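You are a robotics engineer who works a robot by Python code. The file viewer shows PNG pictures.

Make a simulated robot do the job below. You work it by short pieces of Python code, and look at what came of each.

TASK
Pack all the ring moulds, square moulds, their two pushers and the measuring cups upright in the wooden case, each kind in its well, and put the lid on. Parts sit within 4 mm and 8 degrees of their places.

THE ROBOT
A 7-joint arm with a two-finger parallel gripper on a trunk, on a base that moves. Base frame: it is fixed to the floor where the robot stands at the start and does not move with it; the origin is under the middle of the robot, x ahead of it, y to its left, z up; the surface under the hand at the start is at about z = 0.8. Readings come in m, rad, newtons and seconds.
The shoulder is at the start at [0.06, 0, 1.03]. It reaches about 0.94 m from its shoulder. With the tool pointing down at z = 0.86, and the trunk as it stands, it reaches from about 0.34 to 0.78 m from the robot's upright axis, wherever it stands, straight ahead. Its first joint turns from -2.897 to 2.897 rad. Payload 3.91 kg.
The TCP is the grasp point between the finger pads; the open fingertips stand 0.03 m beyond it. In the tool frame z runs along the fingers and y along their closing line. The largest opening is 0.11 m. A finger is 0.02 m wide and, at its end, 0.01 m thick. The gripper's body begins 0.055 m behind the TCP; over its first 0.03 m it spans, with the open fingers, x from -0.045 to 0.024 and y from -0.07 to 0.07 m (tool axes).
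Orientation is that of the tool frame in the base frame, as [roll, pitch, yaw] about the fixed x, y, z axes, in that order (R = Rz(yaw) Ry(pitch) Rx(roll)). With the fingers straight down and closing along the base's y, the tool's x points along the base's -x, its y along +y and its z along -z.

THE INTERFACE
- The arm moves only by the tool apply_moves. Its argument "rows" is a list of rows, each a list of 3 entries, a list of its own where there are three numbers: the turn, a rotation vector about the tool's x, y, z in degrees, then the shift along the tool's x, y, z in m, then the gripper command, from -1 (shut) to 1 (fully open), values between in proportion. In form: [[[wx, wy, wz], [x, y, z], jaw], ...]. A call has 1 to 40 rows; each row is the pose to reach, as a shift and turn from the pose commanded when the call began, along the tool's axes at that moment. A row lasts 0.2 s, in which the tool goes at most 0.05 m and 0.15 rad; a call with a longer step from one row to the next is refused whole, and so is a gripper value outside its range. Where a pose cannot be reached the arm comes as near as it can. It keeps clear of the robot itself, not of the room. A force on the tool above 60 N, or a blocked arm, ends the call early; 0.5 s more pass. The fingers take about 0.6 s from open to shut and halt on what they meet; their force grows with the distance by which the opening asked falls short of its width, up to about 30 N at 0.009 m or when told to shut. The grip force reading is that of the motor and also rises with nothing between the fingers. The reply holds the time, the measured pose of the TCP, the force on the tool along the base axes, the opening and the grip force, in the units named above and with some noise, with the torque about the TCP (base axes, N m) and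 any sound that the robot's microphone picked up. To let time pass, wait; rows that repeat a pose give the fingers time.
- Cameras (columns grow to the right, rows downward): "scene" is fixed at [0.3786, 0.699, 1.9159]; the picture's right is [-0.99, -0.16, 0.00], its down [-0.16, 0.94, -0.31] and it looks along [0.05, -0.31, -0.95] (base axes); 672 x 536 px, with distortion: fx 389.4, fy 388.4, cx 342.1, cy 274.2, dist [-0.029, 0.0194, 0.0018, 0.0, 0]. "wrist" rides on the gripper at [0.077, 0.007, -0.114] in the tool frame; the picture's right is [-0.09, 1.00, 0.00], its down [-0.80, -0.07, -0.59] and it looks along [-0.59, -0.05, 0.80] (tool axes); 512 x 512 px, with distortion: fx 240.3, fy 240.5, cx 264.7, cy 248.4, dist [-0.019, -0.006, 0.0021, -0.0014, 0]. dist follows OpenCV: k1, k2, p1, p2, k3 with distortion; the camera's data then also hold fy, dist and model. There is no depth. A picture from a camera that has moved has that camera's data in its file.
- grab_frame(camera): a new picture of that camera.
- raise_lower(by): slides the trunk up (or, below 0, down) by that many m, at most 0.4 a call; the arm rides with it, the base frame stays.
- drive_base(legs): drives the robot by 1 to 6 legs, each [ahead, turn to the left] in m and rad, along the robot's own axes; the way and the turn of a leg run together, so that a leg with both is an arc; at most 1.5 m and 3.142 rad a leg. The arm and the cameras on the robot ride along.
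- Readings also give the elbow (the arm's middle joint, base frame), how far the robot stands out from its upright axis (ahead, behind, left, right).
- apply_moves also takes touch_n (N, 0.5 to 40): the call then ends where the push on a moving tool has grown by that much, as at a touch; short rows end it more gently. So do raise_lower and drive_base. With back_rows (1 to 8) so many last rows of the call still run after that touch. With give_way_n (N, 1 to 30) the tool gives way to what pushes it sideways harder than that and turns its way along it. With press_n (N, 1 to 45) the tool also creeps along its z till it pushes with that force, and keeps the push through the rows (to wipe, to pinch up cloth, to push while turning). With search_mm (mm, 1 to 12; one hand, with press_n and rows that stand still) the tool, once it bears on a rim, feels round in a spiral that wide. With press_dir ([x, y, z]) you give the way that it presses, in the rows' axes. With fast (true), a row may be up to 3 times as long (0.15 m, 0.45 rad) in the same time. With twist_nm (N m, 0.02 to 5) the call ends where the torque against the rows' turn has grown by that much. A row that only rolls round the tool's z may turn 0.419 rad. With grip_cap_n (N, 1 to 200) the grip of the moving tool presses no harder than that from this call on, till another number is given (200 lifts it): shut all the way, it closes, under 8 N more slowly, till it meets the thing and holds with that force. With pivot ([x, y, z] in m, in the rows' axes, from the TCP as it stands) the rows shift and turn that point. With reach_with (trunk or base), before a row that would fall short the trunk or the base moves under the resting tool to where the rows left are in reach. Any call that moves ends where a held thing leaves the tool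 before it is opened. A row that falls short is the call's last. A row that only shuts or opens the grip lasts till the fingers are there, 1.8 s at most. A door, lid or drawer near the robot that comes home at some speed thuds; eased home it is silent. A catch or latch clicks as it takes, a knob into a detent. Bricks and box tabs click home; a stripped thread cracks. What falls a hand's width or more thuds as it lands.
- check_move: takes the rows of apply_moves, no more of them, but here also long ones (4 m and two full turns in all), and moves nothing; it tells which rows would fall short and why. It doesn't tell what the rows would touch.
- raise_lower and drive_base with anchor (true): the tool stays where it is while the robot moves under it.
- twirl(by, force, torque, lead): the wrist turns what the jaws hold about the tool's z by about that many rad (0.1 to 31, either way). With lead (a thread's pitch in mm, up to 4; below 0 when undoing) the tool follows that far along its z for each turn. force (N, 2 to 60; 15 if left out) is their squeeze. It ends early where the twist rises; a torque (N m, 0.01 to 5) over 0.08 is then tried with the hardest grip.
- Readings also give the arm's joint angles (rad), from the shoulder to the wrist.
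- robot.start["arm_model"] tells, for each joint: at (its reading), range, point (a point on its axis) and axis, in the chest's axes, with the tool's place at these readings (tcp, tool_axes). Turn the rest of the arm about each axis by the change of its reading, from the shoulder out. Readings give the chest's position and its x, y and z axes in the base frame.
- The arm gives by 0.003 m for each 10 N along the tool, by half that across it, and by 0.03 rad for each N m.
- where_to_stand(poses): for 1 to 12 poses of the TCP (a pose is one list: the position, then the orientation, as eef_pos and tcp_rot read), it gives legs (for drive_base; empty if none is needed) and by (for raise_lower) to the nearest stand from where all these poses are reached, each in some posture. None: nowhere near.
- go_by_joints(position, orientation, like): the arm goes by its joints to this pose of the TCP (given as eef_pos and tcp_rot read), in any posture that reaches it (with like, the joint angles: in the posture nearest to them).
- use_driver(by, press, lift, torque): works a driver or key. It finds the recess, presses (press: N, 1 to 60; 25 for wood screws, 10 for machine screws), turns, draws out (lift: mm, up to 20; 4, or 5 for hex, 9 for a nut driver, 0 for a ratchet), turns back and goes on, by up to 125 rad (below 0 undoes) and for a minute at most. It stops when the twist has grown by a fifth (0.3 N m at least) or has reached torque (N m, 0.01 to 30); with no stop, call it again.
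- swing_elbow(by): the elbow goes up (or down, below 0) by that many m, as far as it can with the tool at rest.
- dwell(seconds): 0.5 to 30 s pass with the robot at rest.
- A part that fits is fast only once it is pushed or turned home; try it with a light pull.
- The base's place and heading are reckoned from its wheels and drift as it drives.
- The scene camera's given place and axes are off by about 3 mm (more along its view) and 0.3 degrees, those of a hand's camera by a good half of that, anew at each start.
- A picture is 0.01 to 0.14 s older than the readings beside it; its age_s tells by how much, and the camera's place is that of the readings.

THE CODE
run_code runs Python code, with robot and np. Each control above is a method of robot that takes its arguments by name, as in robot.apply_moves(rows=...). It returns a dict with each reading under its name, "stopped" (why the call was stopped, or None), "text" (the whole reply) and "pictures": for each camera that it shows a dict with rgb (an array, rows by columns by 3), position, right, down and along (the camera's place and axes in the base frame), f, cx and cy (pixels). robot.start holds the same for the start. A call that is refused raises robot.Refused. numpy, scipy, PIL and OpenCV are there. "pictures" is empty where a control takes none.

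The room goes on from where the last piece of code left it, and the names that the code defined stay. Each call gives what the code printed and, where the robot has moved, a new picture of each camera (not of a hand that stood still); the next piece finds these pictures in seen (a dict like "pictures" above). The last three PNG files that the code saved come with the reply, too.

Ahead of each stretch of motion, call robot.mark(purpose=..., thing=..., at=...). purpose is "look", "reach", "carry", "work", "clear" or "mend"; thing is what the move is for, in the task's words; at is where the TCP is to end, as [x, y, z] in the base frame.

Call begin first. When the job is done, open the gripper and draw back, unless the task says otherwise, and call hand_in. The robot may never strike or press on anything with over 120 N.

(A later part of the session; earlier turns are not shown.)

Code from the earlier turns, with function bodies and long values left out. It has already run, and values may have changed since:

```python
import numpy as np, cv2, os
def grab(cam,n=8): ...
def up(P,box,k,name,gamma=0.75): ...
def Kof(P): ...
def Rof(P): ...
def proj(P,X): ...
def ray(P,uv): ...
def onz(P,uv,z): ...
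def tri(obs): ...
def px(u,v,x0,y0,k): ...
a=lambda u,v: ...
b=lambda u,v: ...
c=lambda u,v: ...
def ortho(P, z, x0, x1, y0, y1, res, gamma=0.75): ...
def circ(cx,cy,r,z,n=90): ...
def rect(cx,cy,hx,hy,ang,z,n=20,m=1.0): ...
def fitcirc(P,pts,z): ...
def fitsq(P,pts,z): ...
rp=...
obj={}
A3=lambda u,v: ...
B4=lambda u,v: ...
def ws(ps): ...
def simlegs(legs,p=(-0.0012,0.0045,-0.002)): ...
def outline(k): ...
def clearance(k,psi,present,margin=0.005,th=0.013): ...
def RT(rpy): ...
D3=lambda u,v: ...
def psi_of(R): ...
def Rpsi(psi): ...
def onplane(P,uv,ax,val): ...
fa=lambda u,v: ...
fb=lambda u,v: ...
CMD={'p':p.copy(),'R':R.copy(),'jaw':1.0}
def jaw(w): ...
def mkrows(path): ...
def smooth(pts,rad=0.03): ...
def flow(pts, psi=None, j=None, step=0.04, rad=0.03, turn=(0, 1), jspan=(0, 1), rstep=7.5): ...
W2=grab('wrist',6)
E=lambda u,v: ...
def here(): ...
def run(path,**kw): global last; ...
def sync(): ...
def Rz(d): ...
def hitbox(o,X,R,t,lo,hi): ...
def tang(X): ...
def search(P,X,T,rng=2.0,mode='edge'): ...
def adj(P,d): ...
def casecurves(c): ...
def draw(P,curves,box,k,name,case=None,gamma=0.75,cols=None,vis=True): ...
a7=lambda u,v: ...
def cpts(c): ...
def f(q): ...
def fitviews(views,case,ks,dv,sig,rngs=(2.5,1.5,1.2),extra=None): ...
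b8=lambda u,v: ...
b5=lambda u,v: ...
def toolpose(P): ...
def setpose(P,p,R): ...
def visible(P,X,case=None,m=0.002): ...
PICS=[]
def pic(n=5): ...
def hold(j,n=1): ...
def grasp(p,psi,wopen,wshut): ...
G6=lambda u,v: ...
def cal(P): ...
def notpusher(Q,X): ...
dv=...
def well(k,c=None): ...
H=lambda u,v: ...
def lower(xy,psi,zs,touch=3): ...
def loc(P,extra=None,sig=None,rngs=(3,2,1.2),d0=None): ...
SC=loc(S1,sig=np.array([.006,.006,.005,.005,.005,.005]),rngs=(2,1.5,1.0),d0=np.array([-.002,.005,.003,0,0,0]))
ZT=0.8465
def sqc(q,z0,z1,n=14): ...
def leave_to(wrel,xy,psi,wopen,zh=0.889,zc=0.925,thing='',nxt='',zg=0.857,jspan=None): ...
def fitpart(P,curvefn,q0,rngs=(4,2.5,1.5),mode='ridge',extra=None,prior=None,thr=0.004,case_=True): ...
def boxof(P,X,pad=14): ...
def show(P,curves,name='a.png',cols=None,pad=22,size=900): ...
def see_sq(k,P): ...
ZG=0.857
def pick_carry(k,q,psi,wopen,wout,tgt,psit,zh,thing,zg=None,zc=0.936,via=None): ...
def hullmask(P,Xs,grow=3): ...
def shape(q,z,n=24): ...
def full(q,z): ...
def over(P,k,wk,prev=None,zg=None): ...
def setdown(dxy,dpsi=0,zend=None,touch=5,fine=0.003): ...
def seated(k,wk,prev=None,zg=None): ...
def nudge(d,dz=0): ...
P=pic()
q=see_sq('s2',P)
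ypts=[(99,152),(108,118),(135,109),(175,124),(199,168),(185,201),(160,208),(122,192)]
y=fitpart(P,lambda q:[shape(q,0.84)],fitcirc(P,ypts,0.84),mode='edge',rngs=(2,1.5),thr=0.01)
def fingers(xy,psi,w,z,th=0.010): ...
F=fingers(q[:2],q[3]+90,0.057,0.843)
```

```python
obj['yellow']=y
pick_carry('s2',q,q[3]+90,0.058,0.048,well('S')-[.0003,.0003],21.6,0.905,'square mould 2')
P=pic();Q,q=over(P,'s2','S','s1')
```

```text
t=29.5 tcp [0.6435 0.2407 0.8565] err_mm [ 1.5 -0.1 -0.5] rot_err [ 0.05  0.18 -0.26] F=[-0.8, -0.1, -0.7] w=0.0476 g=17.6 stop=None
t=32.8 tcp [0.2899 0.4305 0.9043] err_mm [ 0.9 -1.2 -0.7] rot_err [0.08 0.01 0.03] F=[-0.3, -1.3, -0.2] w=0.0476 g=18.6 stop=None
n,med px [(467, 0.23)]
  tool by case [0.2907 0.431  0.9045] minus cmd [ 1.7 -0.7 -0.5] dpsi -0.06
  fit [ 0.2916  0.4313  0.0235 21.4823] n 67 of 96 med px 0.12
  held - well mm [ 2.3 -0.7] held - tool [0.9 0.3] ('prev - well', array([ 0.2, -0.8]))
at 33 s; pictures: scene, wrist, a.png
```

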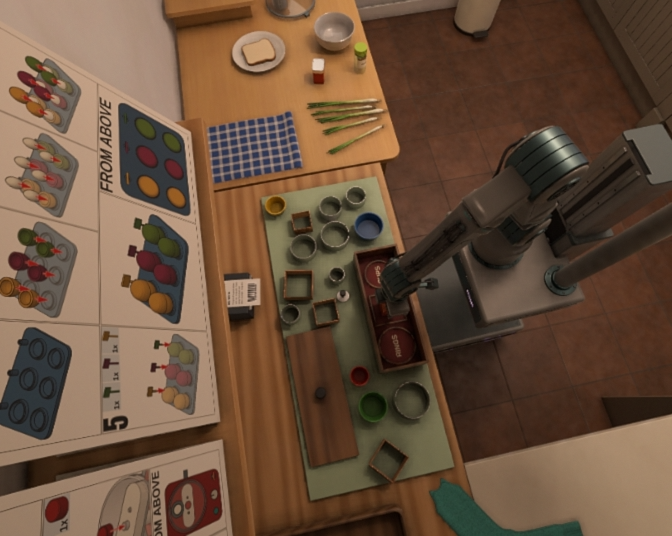

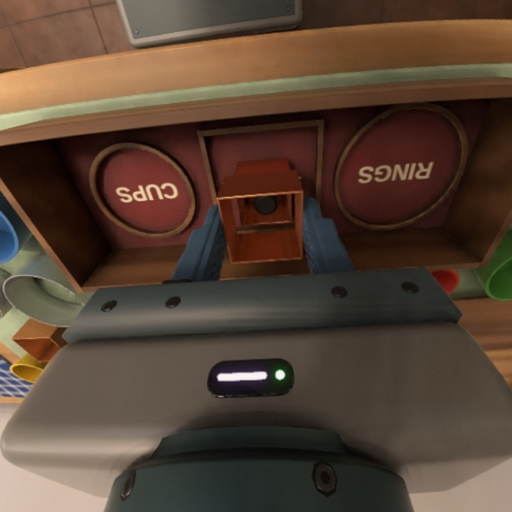

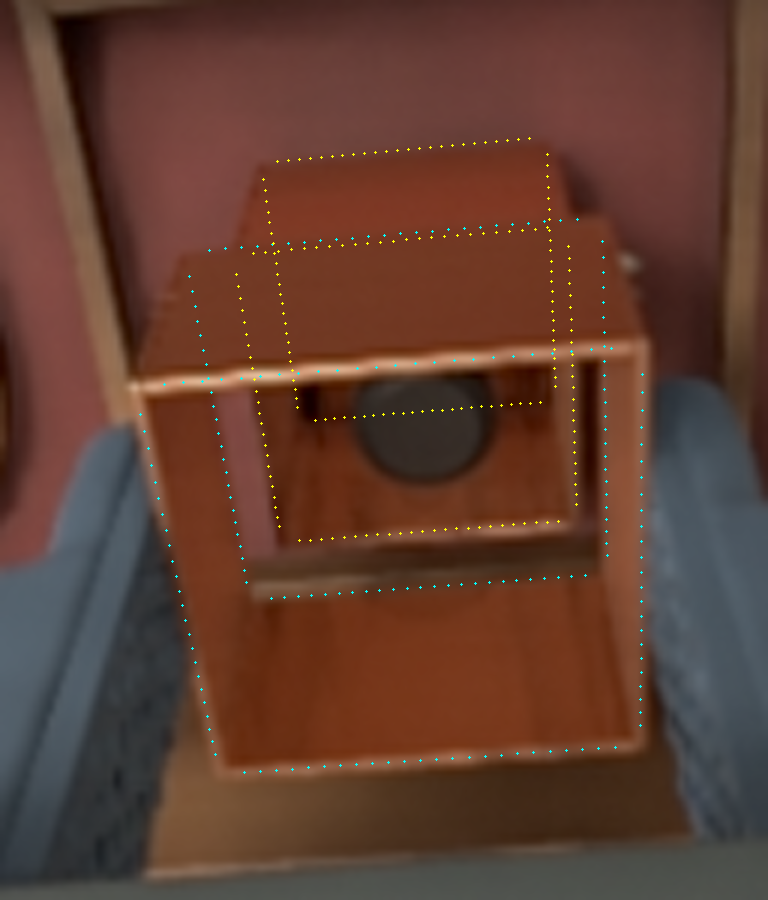

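```python
def setdown(dxy,dpsi=0,zend=None,touch=5):
    zend=zend or ZG+0.008;p=CMD['p'].copy();xy=p[:2]+dxy;psi=psi_of(CMD['R'])+dpsi
    z1=p[2]-0.0015
    zs=[z1]+list(np.linspace(z1,zend+0.002,max(2,int(np.ceil((z1-zend-0.002)/0.0049))+1))[1:])+[zend]
    r=lower(xy,psi,zs,touch)
    if r['stopped']: CMD['p'][:2]=xy
    return r
setdown(np.array([-0.0015,0.0001]),zend=0.8645)
Q,q=seated('s2','S')
```

```text
t=35.1 tcp [0.2873 0.4307 0.8639] err_mm [-0.2 -1.1 -0.6] rot_err [-0.14  0.16  0.01] F=[-0.3, -0.1, 0.4] w=0.0476 g=17.9 stop=None
n,med px [(356, 0.25)]
  tool by case [0.2893 0.4318 0.865 ] minus cmd [1.8 0.  0.5] dpsi 0.08
  fit [ 0.2902  0.4322  0.0235 21.5948] n 67 of 96 med px 0.12
  held - well mm [0.9 0.2] held - tool [0.9 0.3]
at 35 s; pictures: scene, wrist, a.png
```

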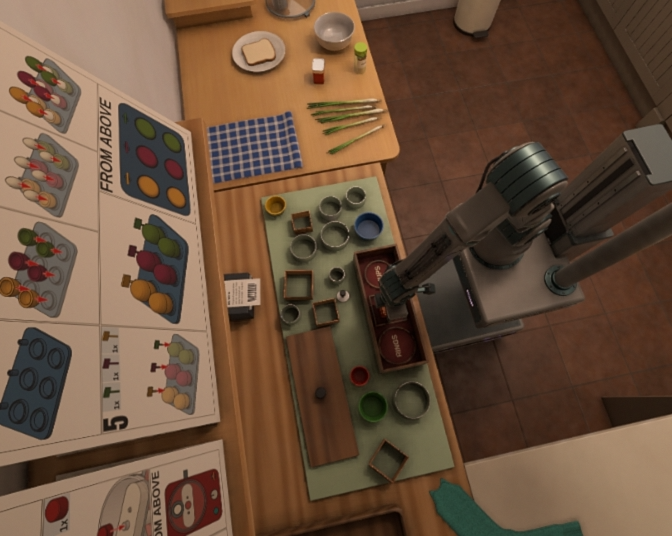

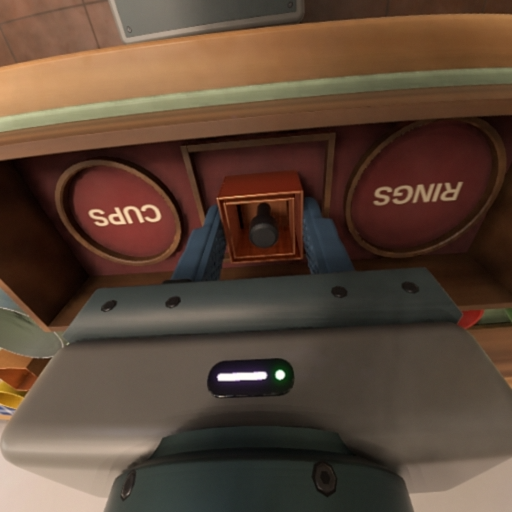

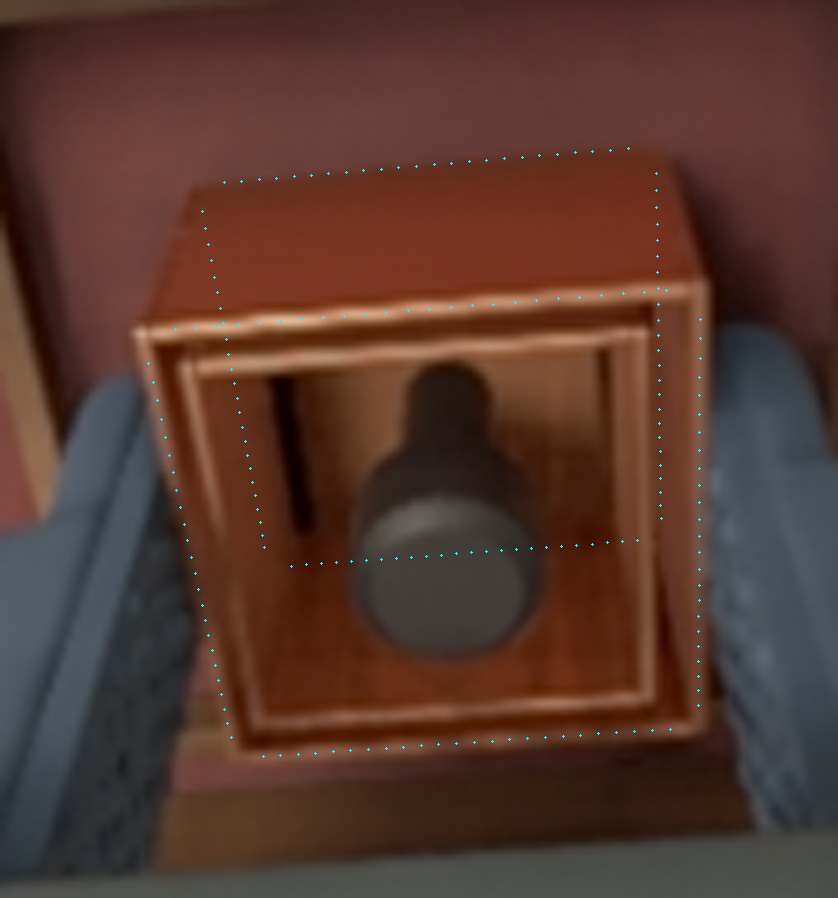

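```python
leave_to(0.058,obj['s3'][:2],21.5,0.065,thing='square mould 2',nxt='square mould 3')
P=pic();q=see_sq('s3',P)
def room(P,xy,psi,w,names):
    F=fingers(xy,psi,w,0.843)
    for n in names:
        X=shape(obj[n],0);print('  room',n,round(1000*min(np.linalg.norm(f[:,None,:2]-X[None,:,:2],axis=2).min() for f in F)-0.8,1))
for n in('r5','r4','r6'): obj[n]=fitpart(P,lambda q:[shape(q,ZT)],obj[n],rngs=(6,4,2.5,1.5),prior=[.004,.004,.001])
room(P,q[:2],q[3],0.065,['r5','r4','yellow'])
```

```text
t=35.6 tcp [0.2873 0.4308 0.8639] err_mm [-0.2 -1.  -0.6] rot_err [-0.12  0.13 -0.01] F=[-0.8, 1.0, -0.4] w=0.058 g=0.0 stop=None
   ['mean force: [0.32, -0.19, 0.25]']
t=38.8 tcp [0.5851 0.2099 0.8889] err_mm [ 1.9  0.4 -0.1] rot_err [-0.14 -0.09  0.06] F=[-0.1, -0.6, -0.3] w=0.0655 g=0.0 stop=None
  fit [ 0.5813  0.2101  0.0275 21.3283] n 96 of 96 med px 0.19
  shift mm [-1.9  0.6  0.1] -0.2
  fit [0.5598 0.2936 0.0375] n 70 of 96 med px 0.12
  fit [0.5041 0.1479 0.0333] n 59 of 96 med px 0.12
  fit [0.4739 0.2384 0.0414] n 43 of 96 med px 0.08
  room r5 4.8
  room r4 50.5
  room yellow 36.7
at 39 s; pictures: scene, wrist, a.png
```

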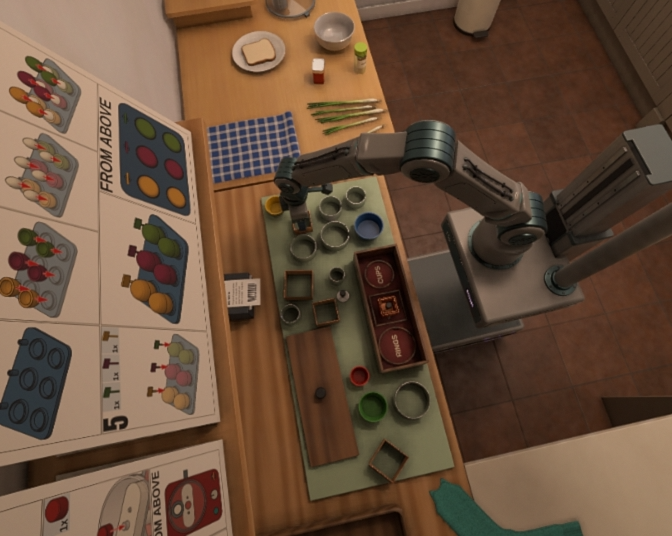

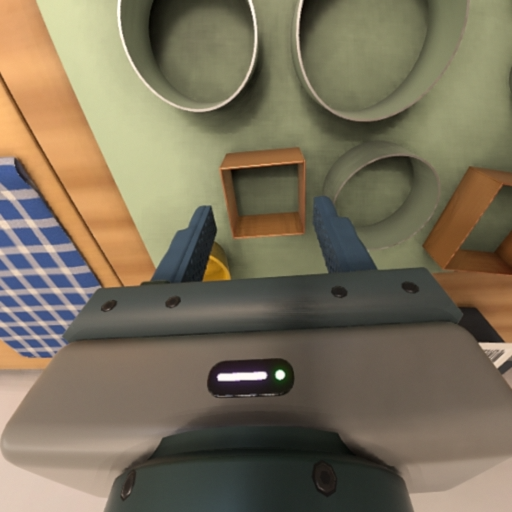

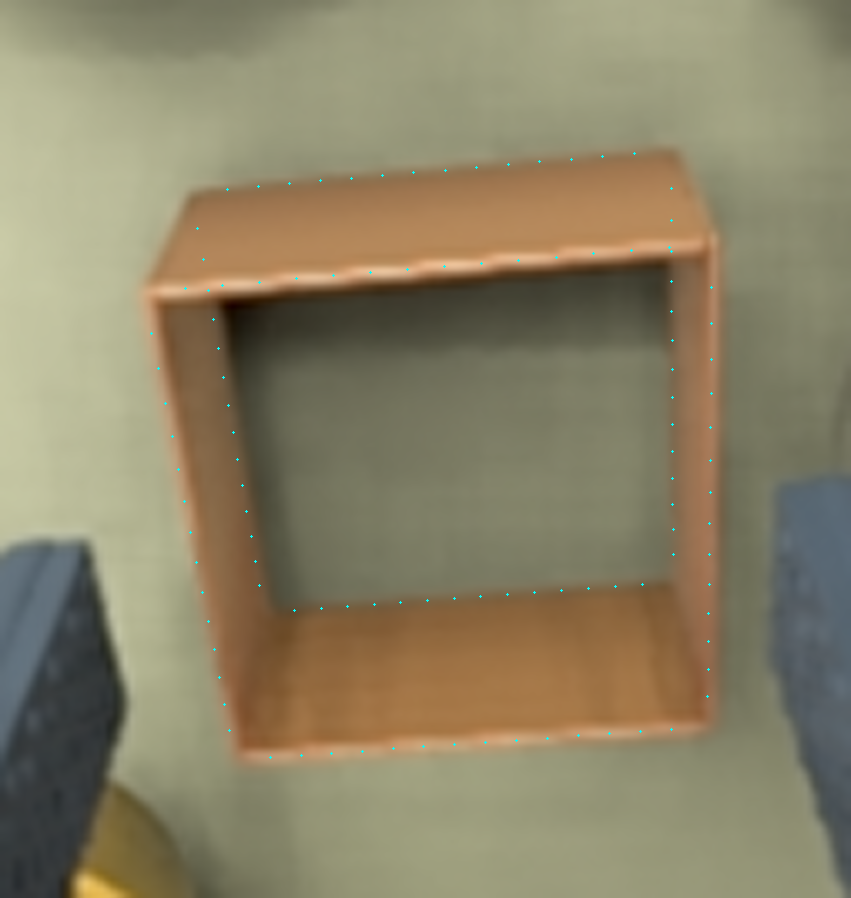

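```python
obj['s3']=q
pick_carry('s3',q,q[3],0.065,0.056,well('S')-[.0018,.0],21.6,0.905,'square mould 3')
P=pic();Q,q=over(P,'s3','S','s2')
```

```text
t=40.1 tcp [0.5831 0.2095 0.8572] err_mm [ 1.8 -0.7  0.2] rot_err [-0.18  0.03  0.14] F=[0.4, 0.8, 1.5] w=0.0552 g=18.7 stop=None
t=43.2 tcp [0.2875 0.4319 0.9051] err_mm [-0.  -0.1  0.1] rot_err [-0.2   0.01 -0.18] F=[0.0, -0.3, -0.6] w=0.0552 g=18.1 stop=None
n,med px [(443, 0.26)]
  tool by case [0.2879 0.4328 0.9052] minus cmd [0.4 0.8 0.2] dpsi -0.18
  fit [ 0.2881  0.4327  0.0273 21.415 ] n 72 of 96 med px 0.12
  held - well mm [-1.2  0.7] held - tool [ 0.1 -0. ] ('prev - well', array([0.9, 0.2]))
at 43 s; pictures: scene, wrist, a.png
```

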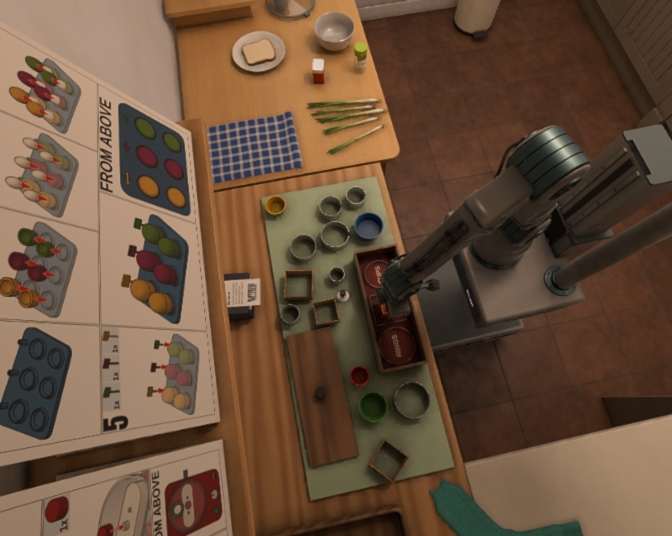

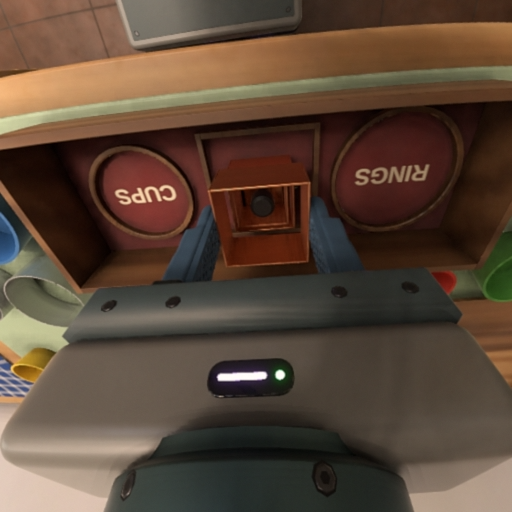

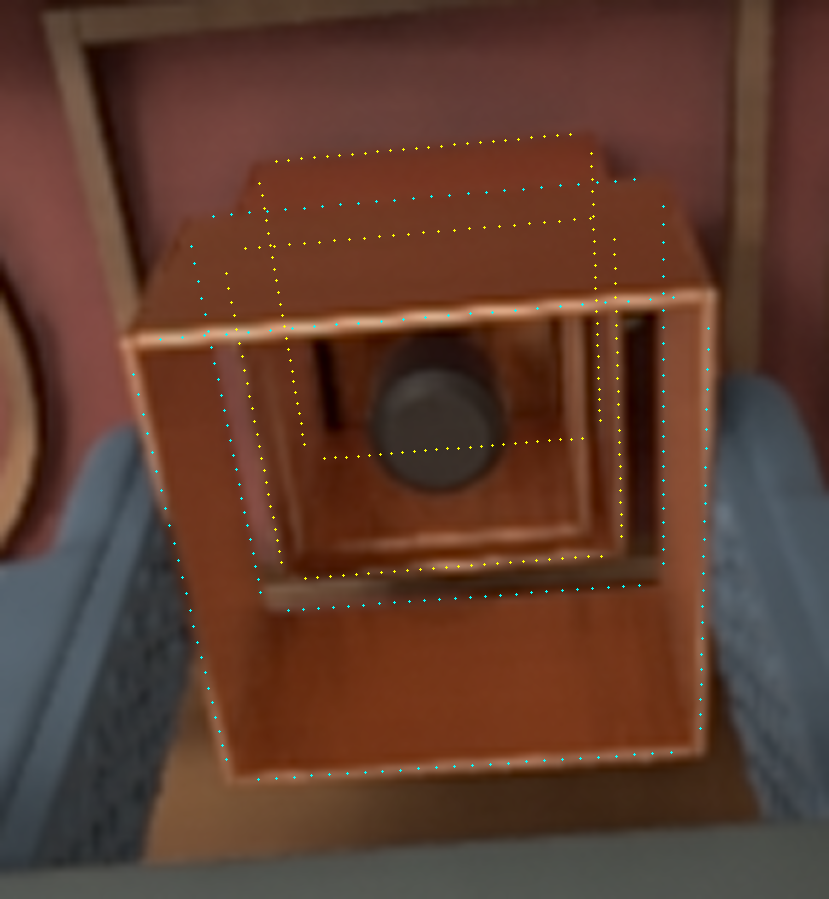

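```python
setdown(np.array([0.0014,-0.0005]),zend=0.8648)
Q,q=seated('s3','S')
```

```text
t=45.5 tcp [0.2895 0.4316 0.8651] err_mm [0.6 0.1 0.3] rot_err [-0.1  -0.1  -0.12] F=[0.4, -0.4, -0.8] w=0.0552 g=18.3 stop=None
n,med px [(327, 0.24)]
  tool by case [0.2898 0.4315 0.8657] minus cmd [0.9 0.  0.9] dpsi -0.13
  fit [ 0.2899  0.4315  0.0273 21.4451] n 72 of 96 med px 0.11
  held - well mm [ 0.6 -0.5] held - tool [ 0.1 -0. ]
at 46 s; pictures: scene, wrist, a.png
```

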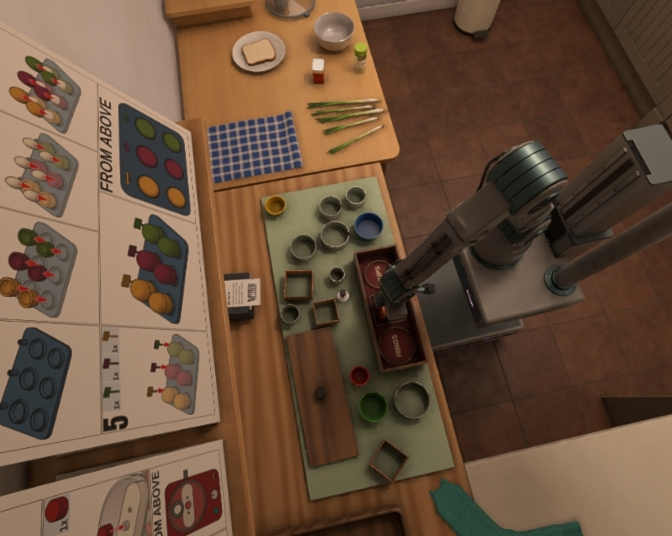

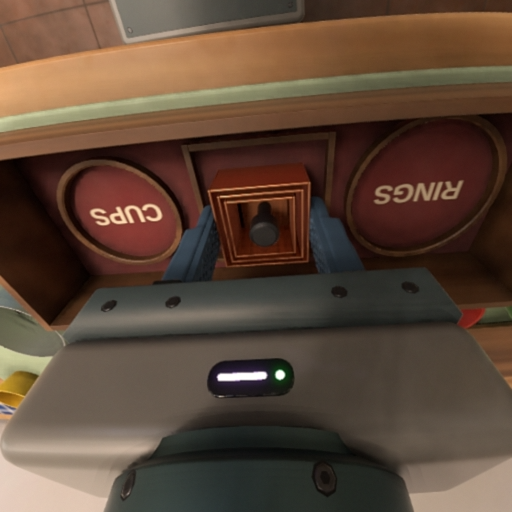

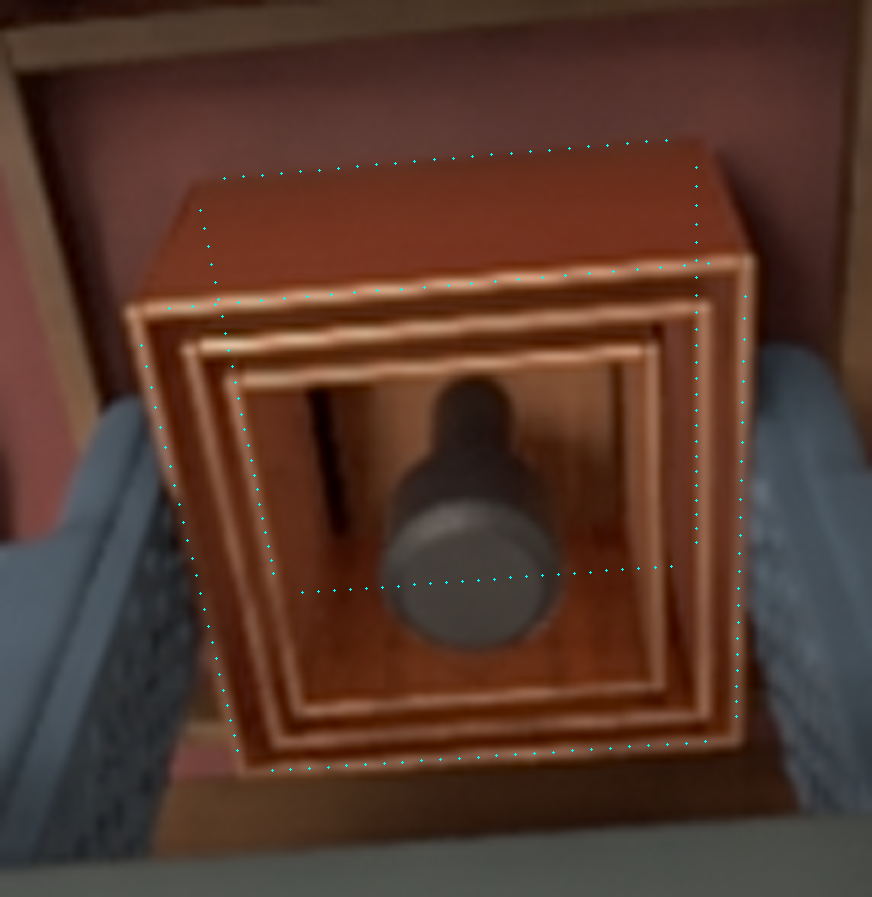

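```python
obj['s4'][2]=0.0313
leave_to(0.066,obj['s4'][:2]-[0,.001],20.9,0.076,thing='square mould 3',nxt='square mould 4')
P=pic();q=see_sq('s4',P);P_s4=P;up(P,(170,40,512,300),4,'b.png')
print([i for i,x in enumerate(PICS) if np.linalg.norm(toolpose(x)[0]-[.379,.541,.889])<.005])
```

```text
t=46.1 tcp [0.2895 0.4319 0.8649] err_mm [0.6 0.4 0.1] rot_err [-0.09 -0.12 -0.1 ] F=[-1.1, -0.2, -0.7] w=0.0664 g=0.0 stop=None
   ['mean force: [-0.12, 0.22, -0.39]']
t=48.2 tcp [0.4588 0.4764 0.8902] err_mm [-0.6  0.7  1.2] rot_err [-0.27  0.2   0.1 ] F=[-0.8, 0.4, 0.6] w=0.0755 g=0.0 stop=None
  fit [ 0.4591  0.4747  0.0313 21.8015] n 96 of 96 med px 0.20
  shift mm [-0.3 -2.   0. ] 0.9
[3]
at 48 s; pictures: scene, wrist, a.png, b.png
```

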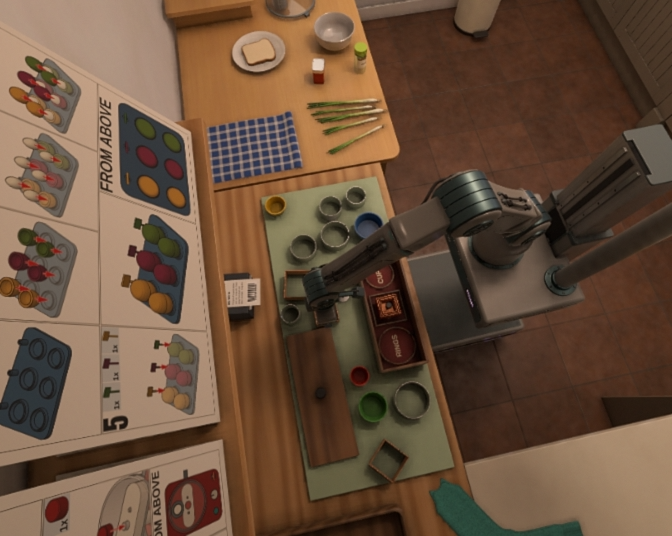

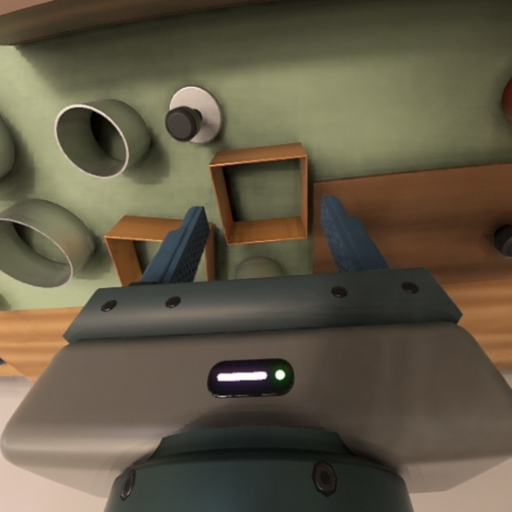

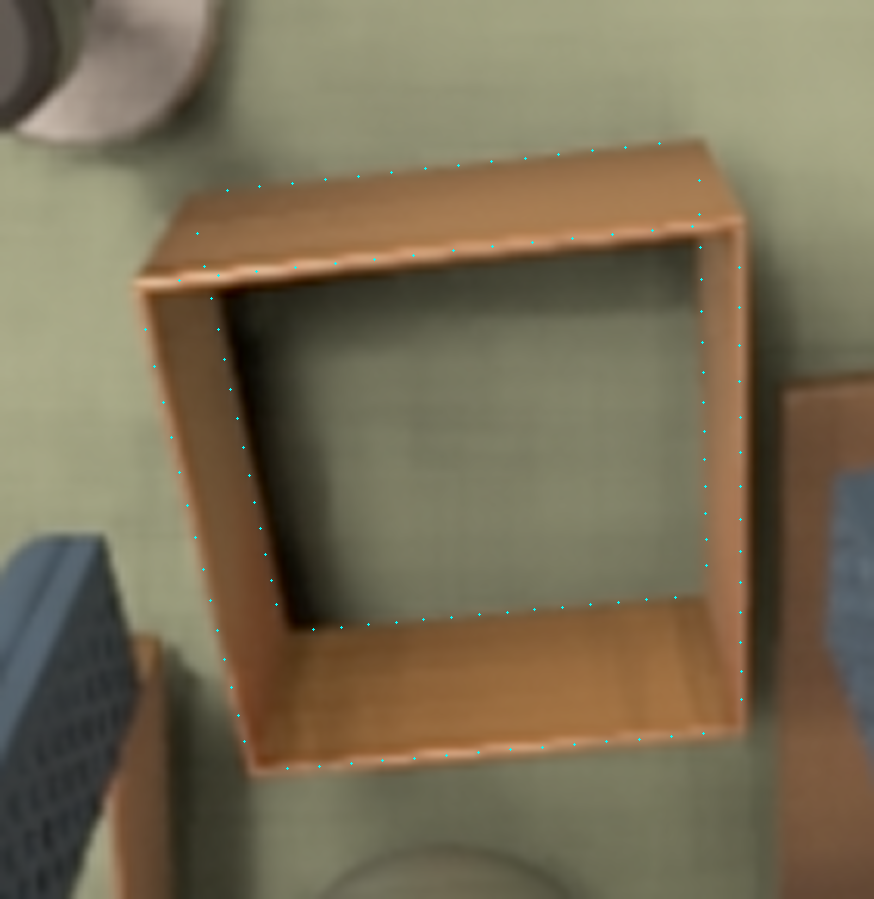

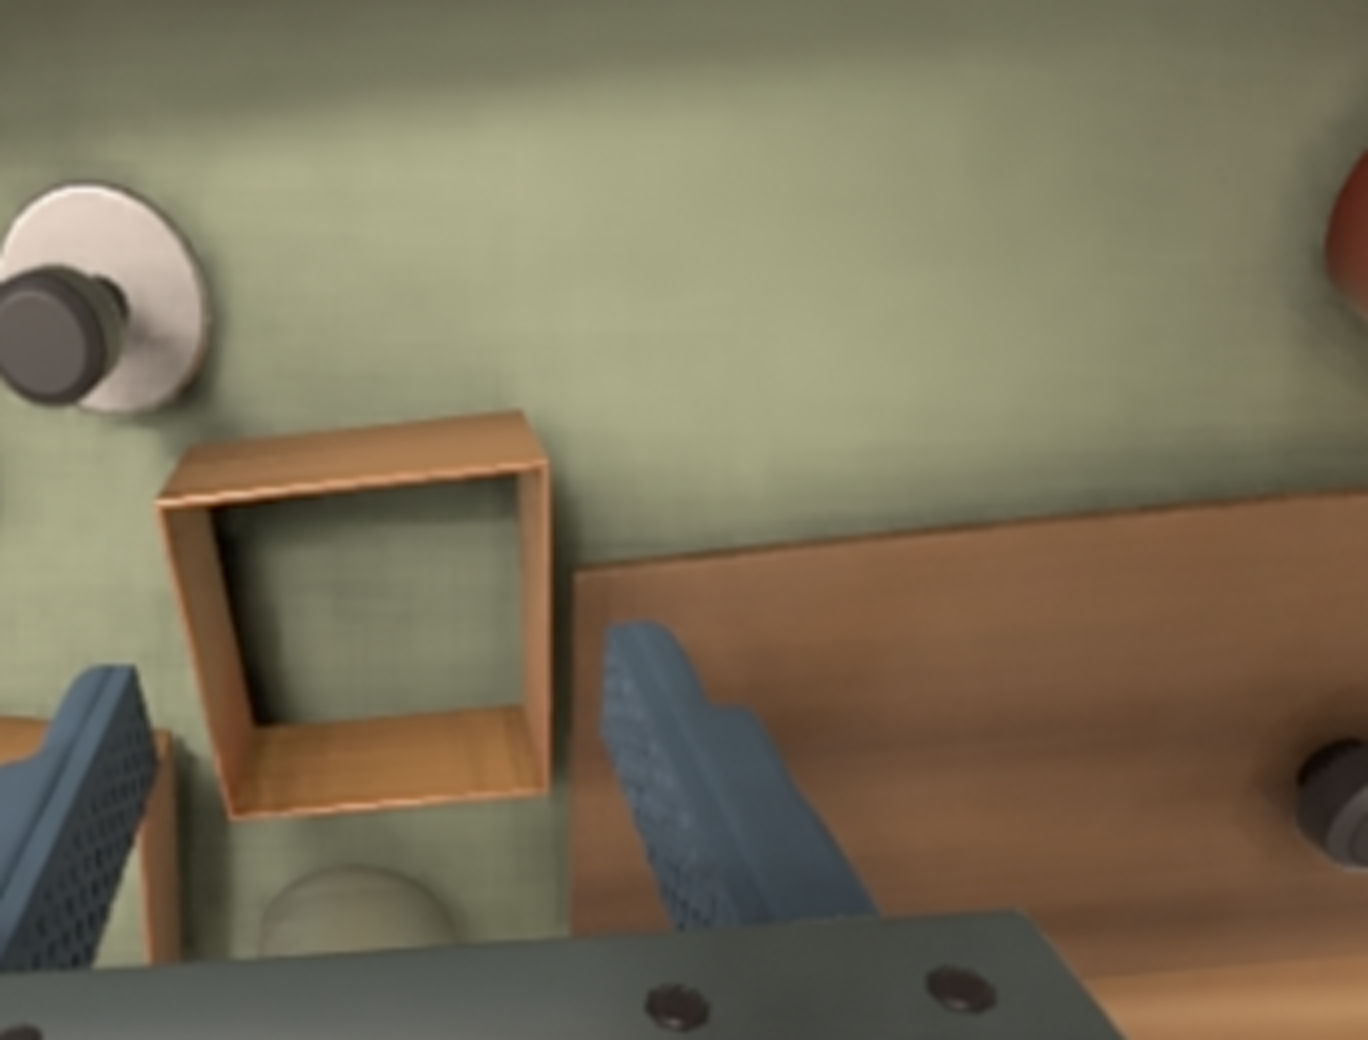

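```python
obj['s4']=q
L4=lambda u,v:px(u,v,170,40,4)
print(tri([(P,L4(574,574)),(adj(cal(W2),dv[2]),b5(797,440)),(SC,b(385,48))]))
print(tri([(P,L4(574,574)),(adj(cal(W2),dv[2]),b5(797,440))]))
for z in(0.818,0.821,0.824,0.827): print(z,onz(P,[L4(574,574),L4(1366,492)],z)[:,:2].ravel(),onz(PICS[3],[(250,240.5),(500,218.5)],z)[:,:2].ravel())
up(PICS[3],(200,190,512,290),4,'a.png')
obj['r1']=fitpart(P,lambda q:[shape(q,ZT)],obj['r1'],rngs=(6,4,2.5,1.5),prior=[.004,.004,.001])
print(onz(P,L4(42,338),0.850))
```

```text
(array([0.443 , 0.5118, 0.8216]), [0.0009, 0.0013, 0.001])
(array([0.4405, 0.5097, 0.8266]), [0.0002, 0.0002])
0.818 [0.4432 0.5125 0.383  0.655 ] [0.431  0.5418 0.348  0.7527]
0.821 [0.4422 0.5116 0.383  0.6518] [0.4289 0.5414 0.3473 0.749 ]
0.824 [0.4413 0.5106 0.3831 0.6485] [0.4269 0.5411 0.3465 0.7452]
0.827 [0.4403 0.5097 0.3831 0.6453] [0.4248 0.5408 0.3458 0.7415]
  fit [0.4476 0.3623 0.0211] n 96 of 96 med px 0.12
[[0.421  0.4154 0.85  ]]
at 48 s; pictures: a.png
```

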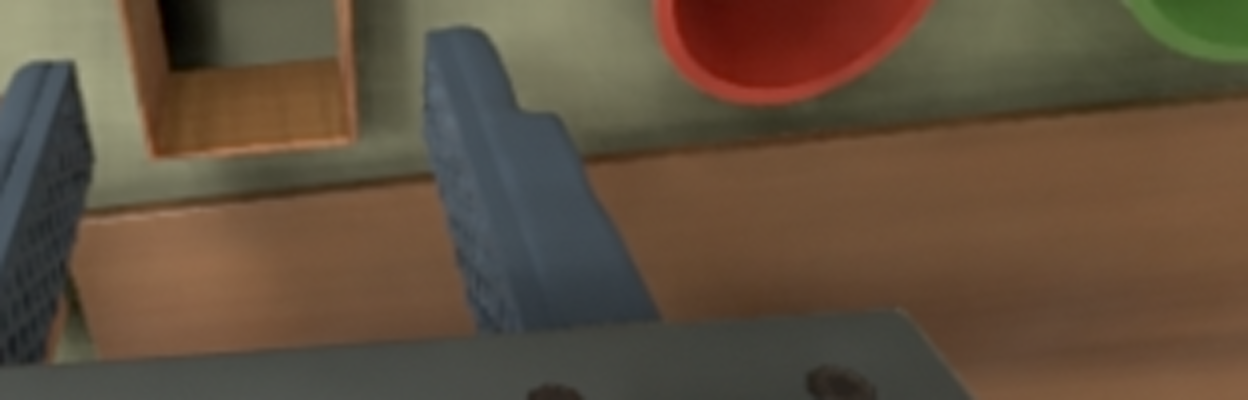

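```python
pick_carry('s4',q,q[3],0.076,0.064,well('S')-[.0008,.0002],21.6,0.910,'square mould 4',zg=0.862,zc=0.940)
P=pic();Q,q=over(P,'s4','S','s3',zg=0.862)
```

```text
t=49.4 tcp [0.4581 0.4764 0.862 ] err_mm [-1.   1.7  0. ] rot_err [-0.32  0.12  0.24] F=[-0.2, -0.1, 0.5] w=0.0638 g=17.9 stop=None
t=51.5 tcp [0.2883 0.4309 0.9112] err_mm [-0.2 -0.9  1.2] rot_err [-0.12  0.08 -0.09] F=[-0.4, -0.2, -1.2] w=0.0638 g=18.2 stop=None
n,med px [(438, 0.24)]
  tool by case [0.2891 0.4308 0.911 ] minus cmd [ 0.6 -1.   1. ] dpsi -0.18
  fit [ 0.2901  0.4311  0.0315 21.4634] n 76 of 96 med px 0.12
  held - well mm [ 0.8 -0.9] held - tool [1.  0.3] ('prev - well', array([ 0.6, -0.5]))
at 51 s; pictures: scene, wrist, a.png
```

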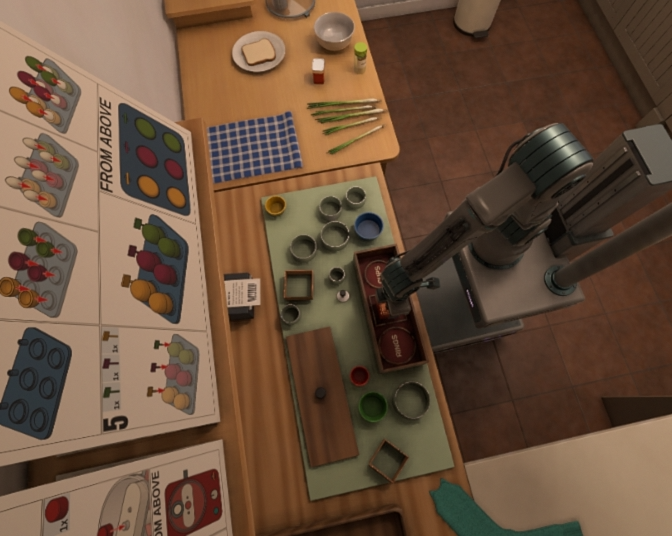

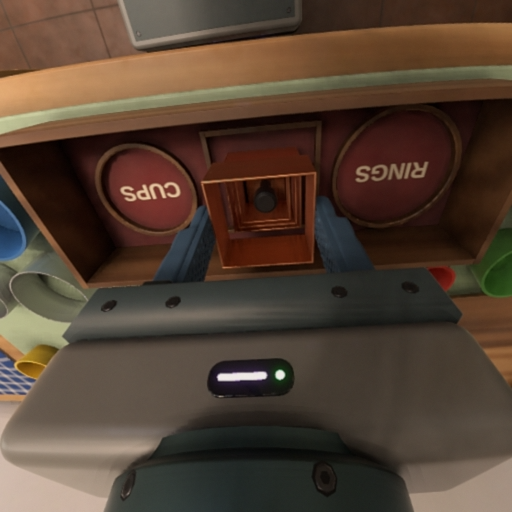

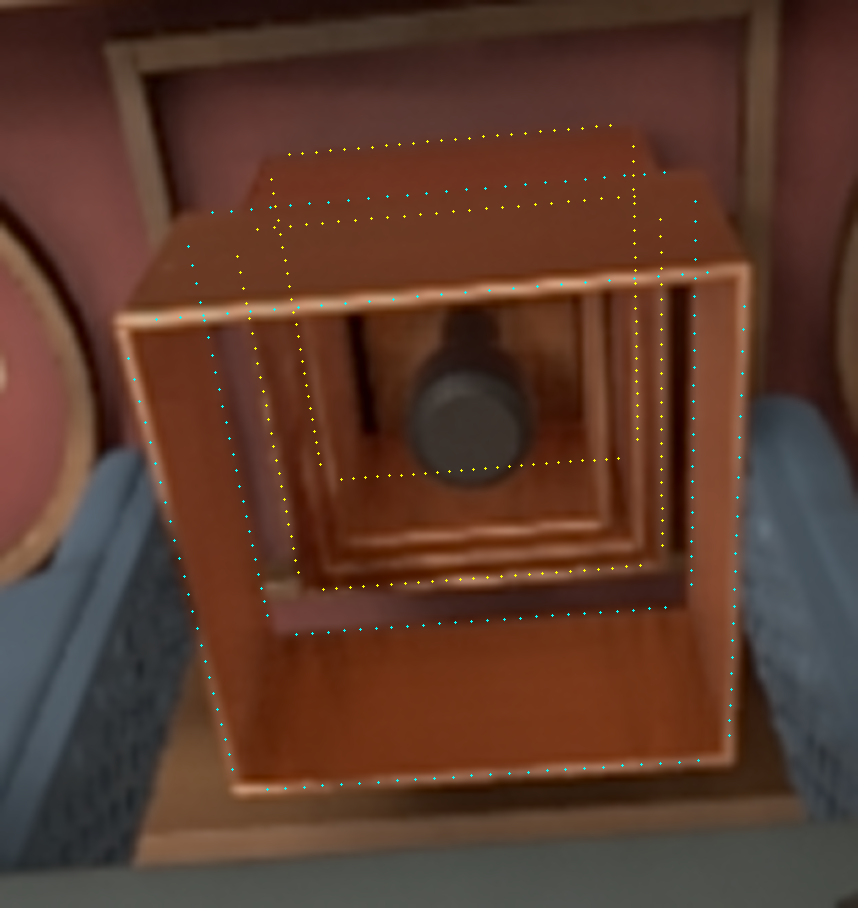

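```python
def good(r,q,wk,tol=0.0019): return (not r['stopped']) and np.linalg.norm(q[:2]-well(wk))<tol and abs(r['ft_force'][2])<5
r=setdown(np.array([-0.0003,0.0]),zend=0.8695)
Q,q=seated('s4','S',zg=0.862);os.replace('a.png','b.png')
if good(r,q,'S'):
    obj['s5'][2]=0.0353
    leave_to(0.074,obj['s5'][:2]-[0,.002],64.2,0.088,thing='square mould 4',nxt='square mould 5')
    P=pic();q=see_sq('s5',P)
```

```text
t=53.8 tcp [0.2887 0.4322 0.8696] err_mm [0.5 0.4 0.1] rot_err [-0.11  0.11 -0.2 ] F=[0.3, 0.1, -1.1] w=0.0638 g=18.2 stop=None
n,med px [(321, 0.3)]
  tool by case [0.2892 0.4328 0.8701] minus cmd [1.1 1.  0.6] dpsi -0.19
  fit [ 0.2902  0.433   0.0314 21.5162] n 76 of 96 med px 0.12
  held - well mm [0.9 1. ] held - tool [0.9 0.2] 
t=54.3 tcp [0.2887 0.4323 0.8695] err_mm [ 0.5  0.5 -0. ] rot_err [-0.16  0.13 -0.19] F=[0.4, -0.1, 0.1] w=0.0744 g=0.1 stop=None
   ['mean force: [-0.01, -0.1, 0.15]']
t=57.5 tcp [0.2369 0.8242 0.8897] err_mm [ 0.7 -0.4  0.7] rot_err [-0.29  0.13 -0.  ] F=[-0.5, 0.2, 0.1] w=0.0875 g=0.1 stop=None
  fit [  0.2336   0.8258   0.0352 -25.9961] n 89 of 96 med px 0.13
  shift mm [-2.6 -0.8 -0.1] -0.2
at 58 s; pictures: scene, wrist, b.png, a.png
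```

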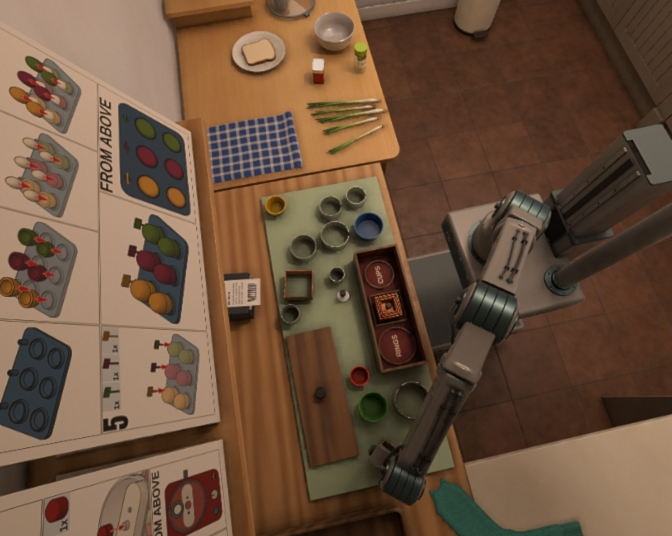

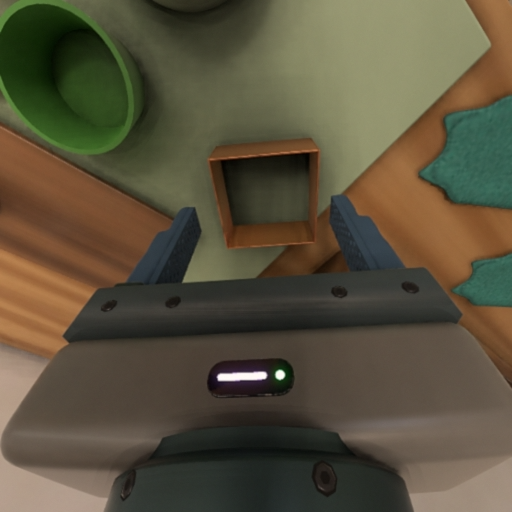

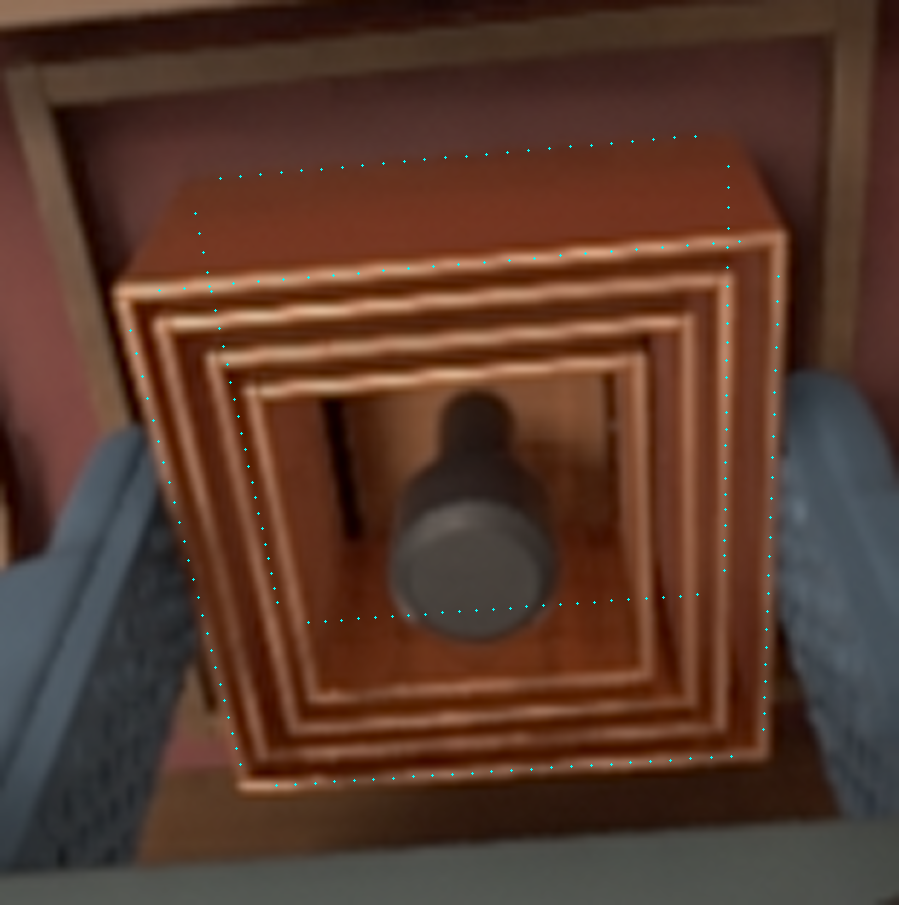

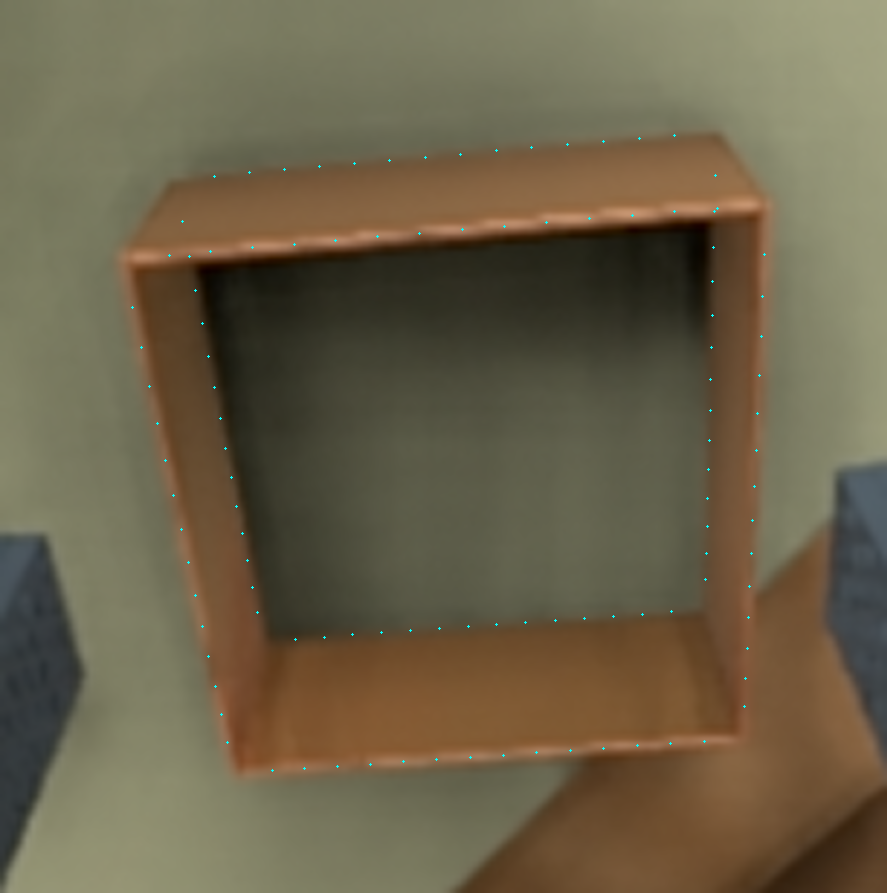

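```python
obj['s5']=q;P_s5=P
pick_carry('s5',q,q[3]+90,0.088,0.072,well('S')-[.0008,.0002],21.6,0.905,'square mould 5')
P=pic();Q,q=over(P,'s5','S','s4')
```

```text
t=59.0 tcp [0.2364 0.8254 0.8566] err_mm [ 2.8 -0.3 -0.4] rot_err [0.08 0.27 0.23] F=[0.6, 0.1, 0.7] w=0.0714 g=17.9 stop=None
t=62.3 tcp [0.2893 0.4303 0.9055] err_mm [ 0.9 -1.5  0.5] rot_err [ 0.05  0.33 -0.17] F=[0.5, -0.1, -1.4] w=0.0714 g=18.4 stop=None
n,med px [(377, 0.29)]
  tool by case [0.2897 0.4308 0.9061] minus cmd [ 1.2 -1.   1.1] dpsi -0.19
  fit [ 0.2894  0.4308  0.0353 21.2228] n 70 of 96 med px 0.11
  held - well mm [ 0.1 -1.2] held - tool [-0.3 -0. ] ('prev - well', array([0.9, 1. ]))
at 62 s; pictures: scene, wrist, a.png
```

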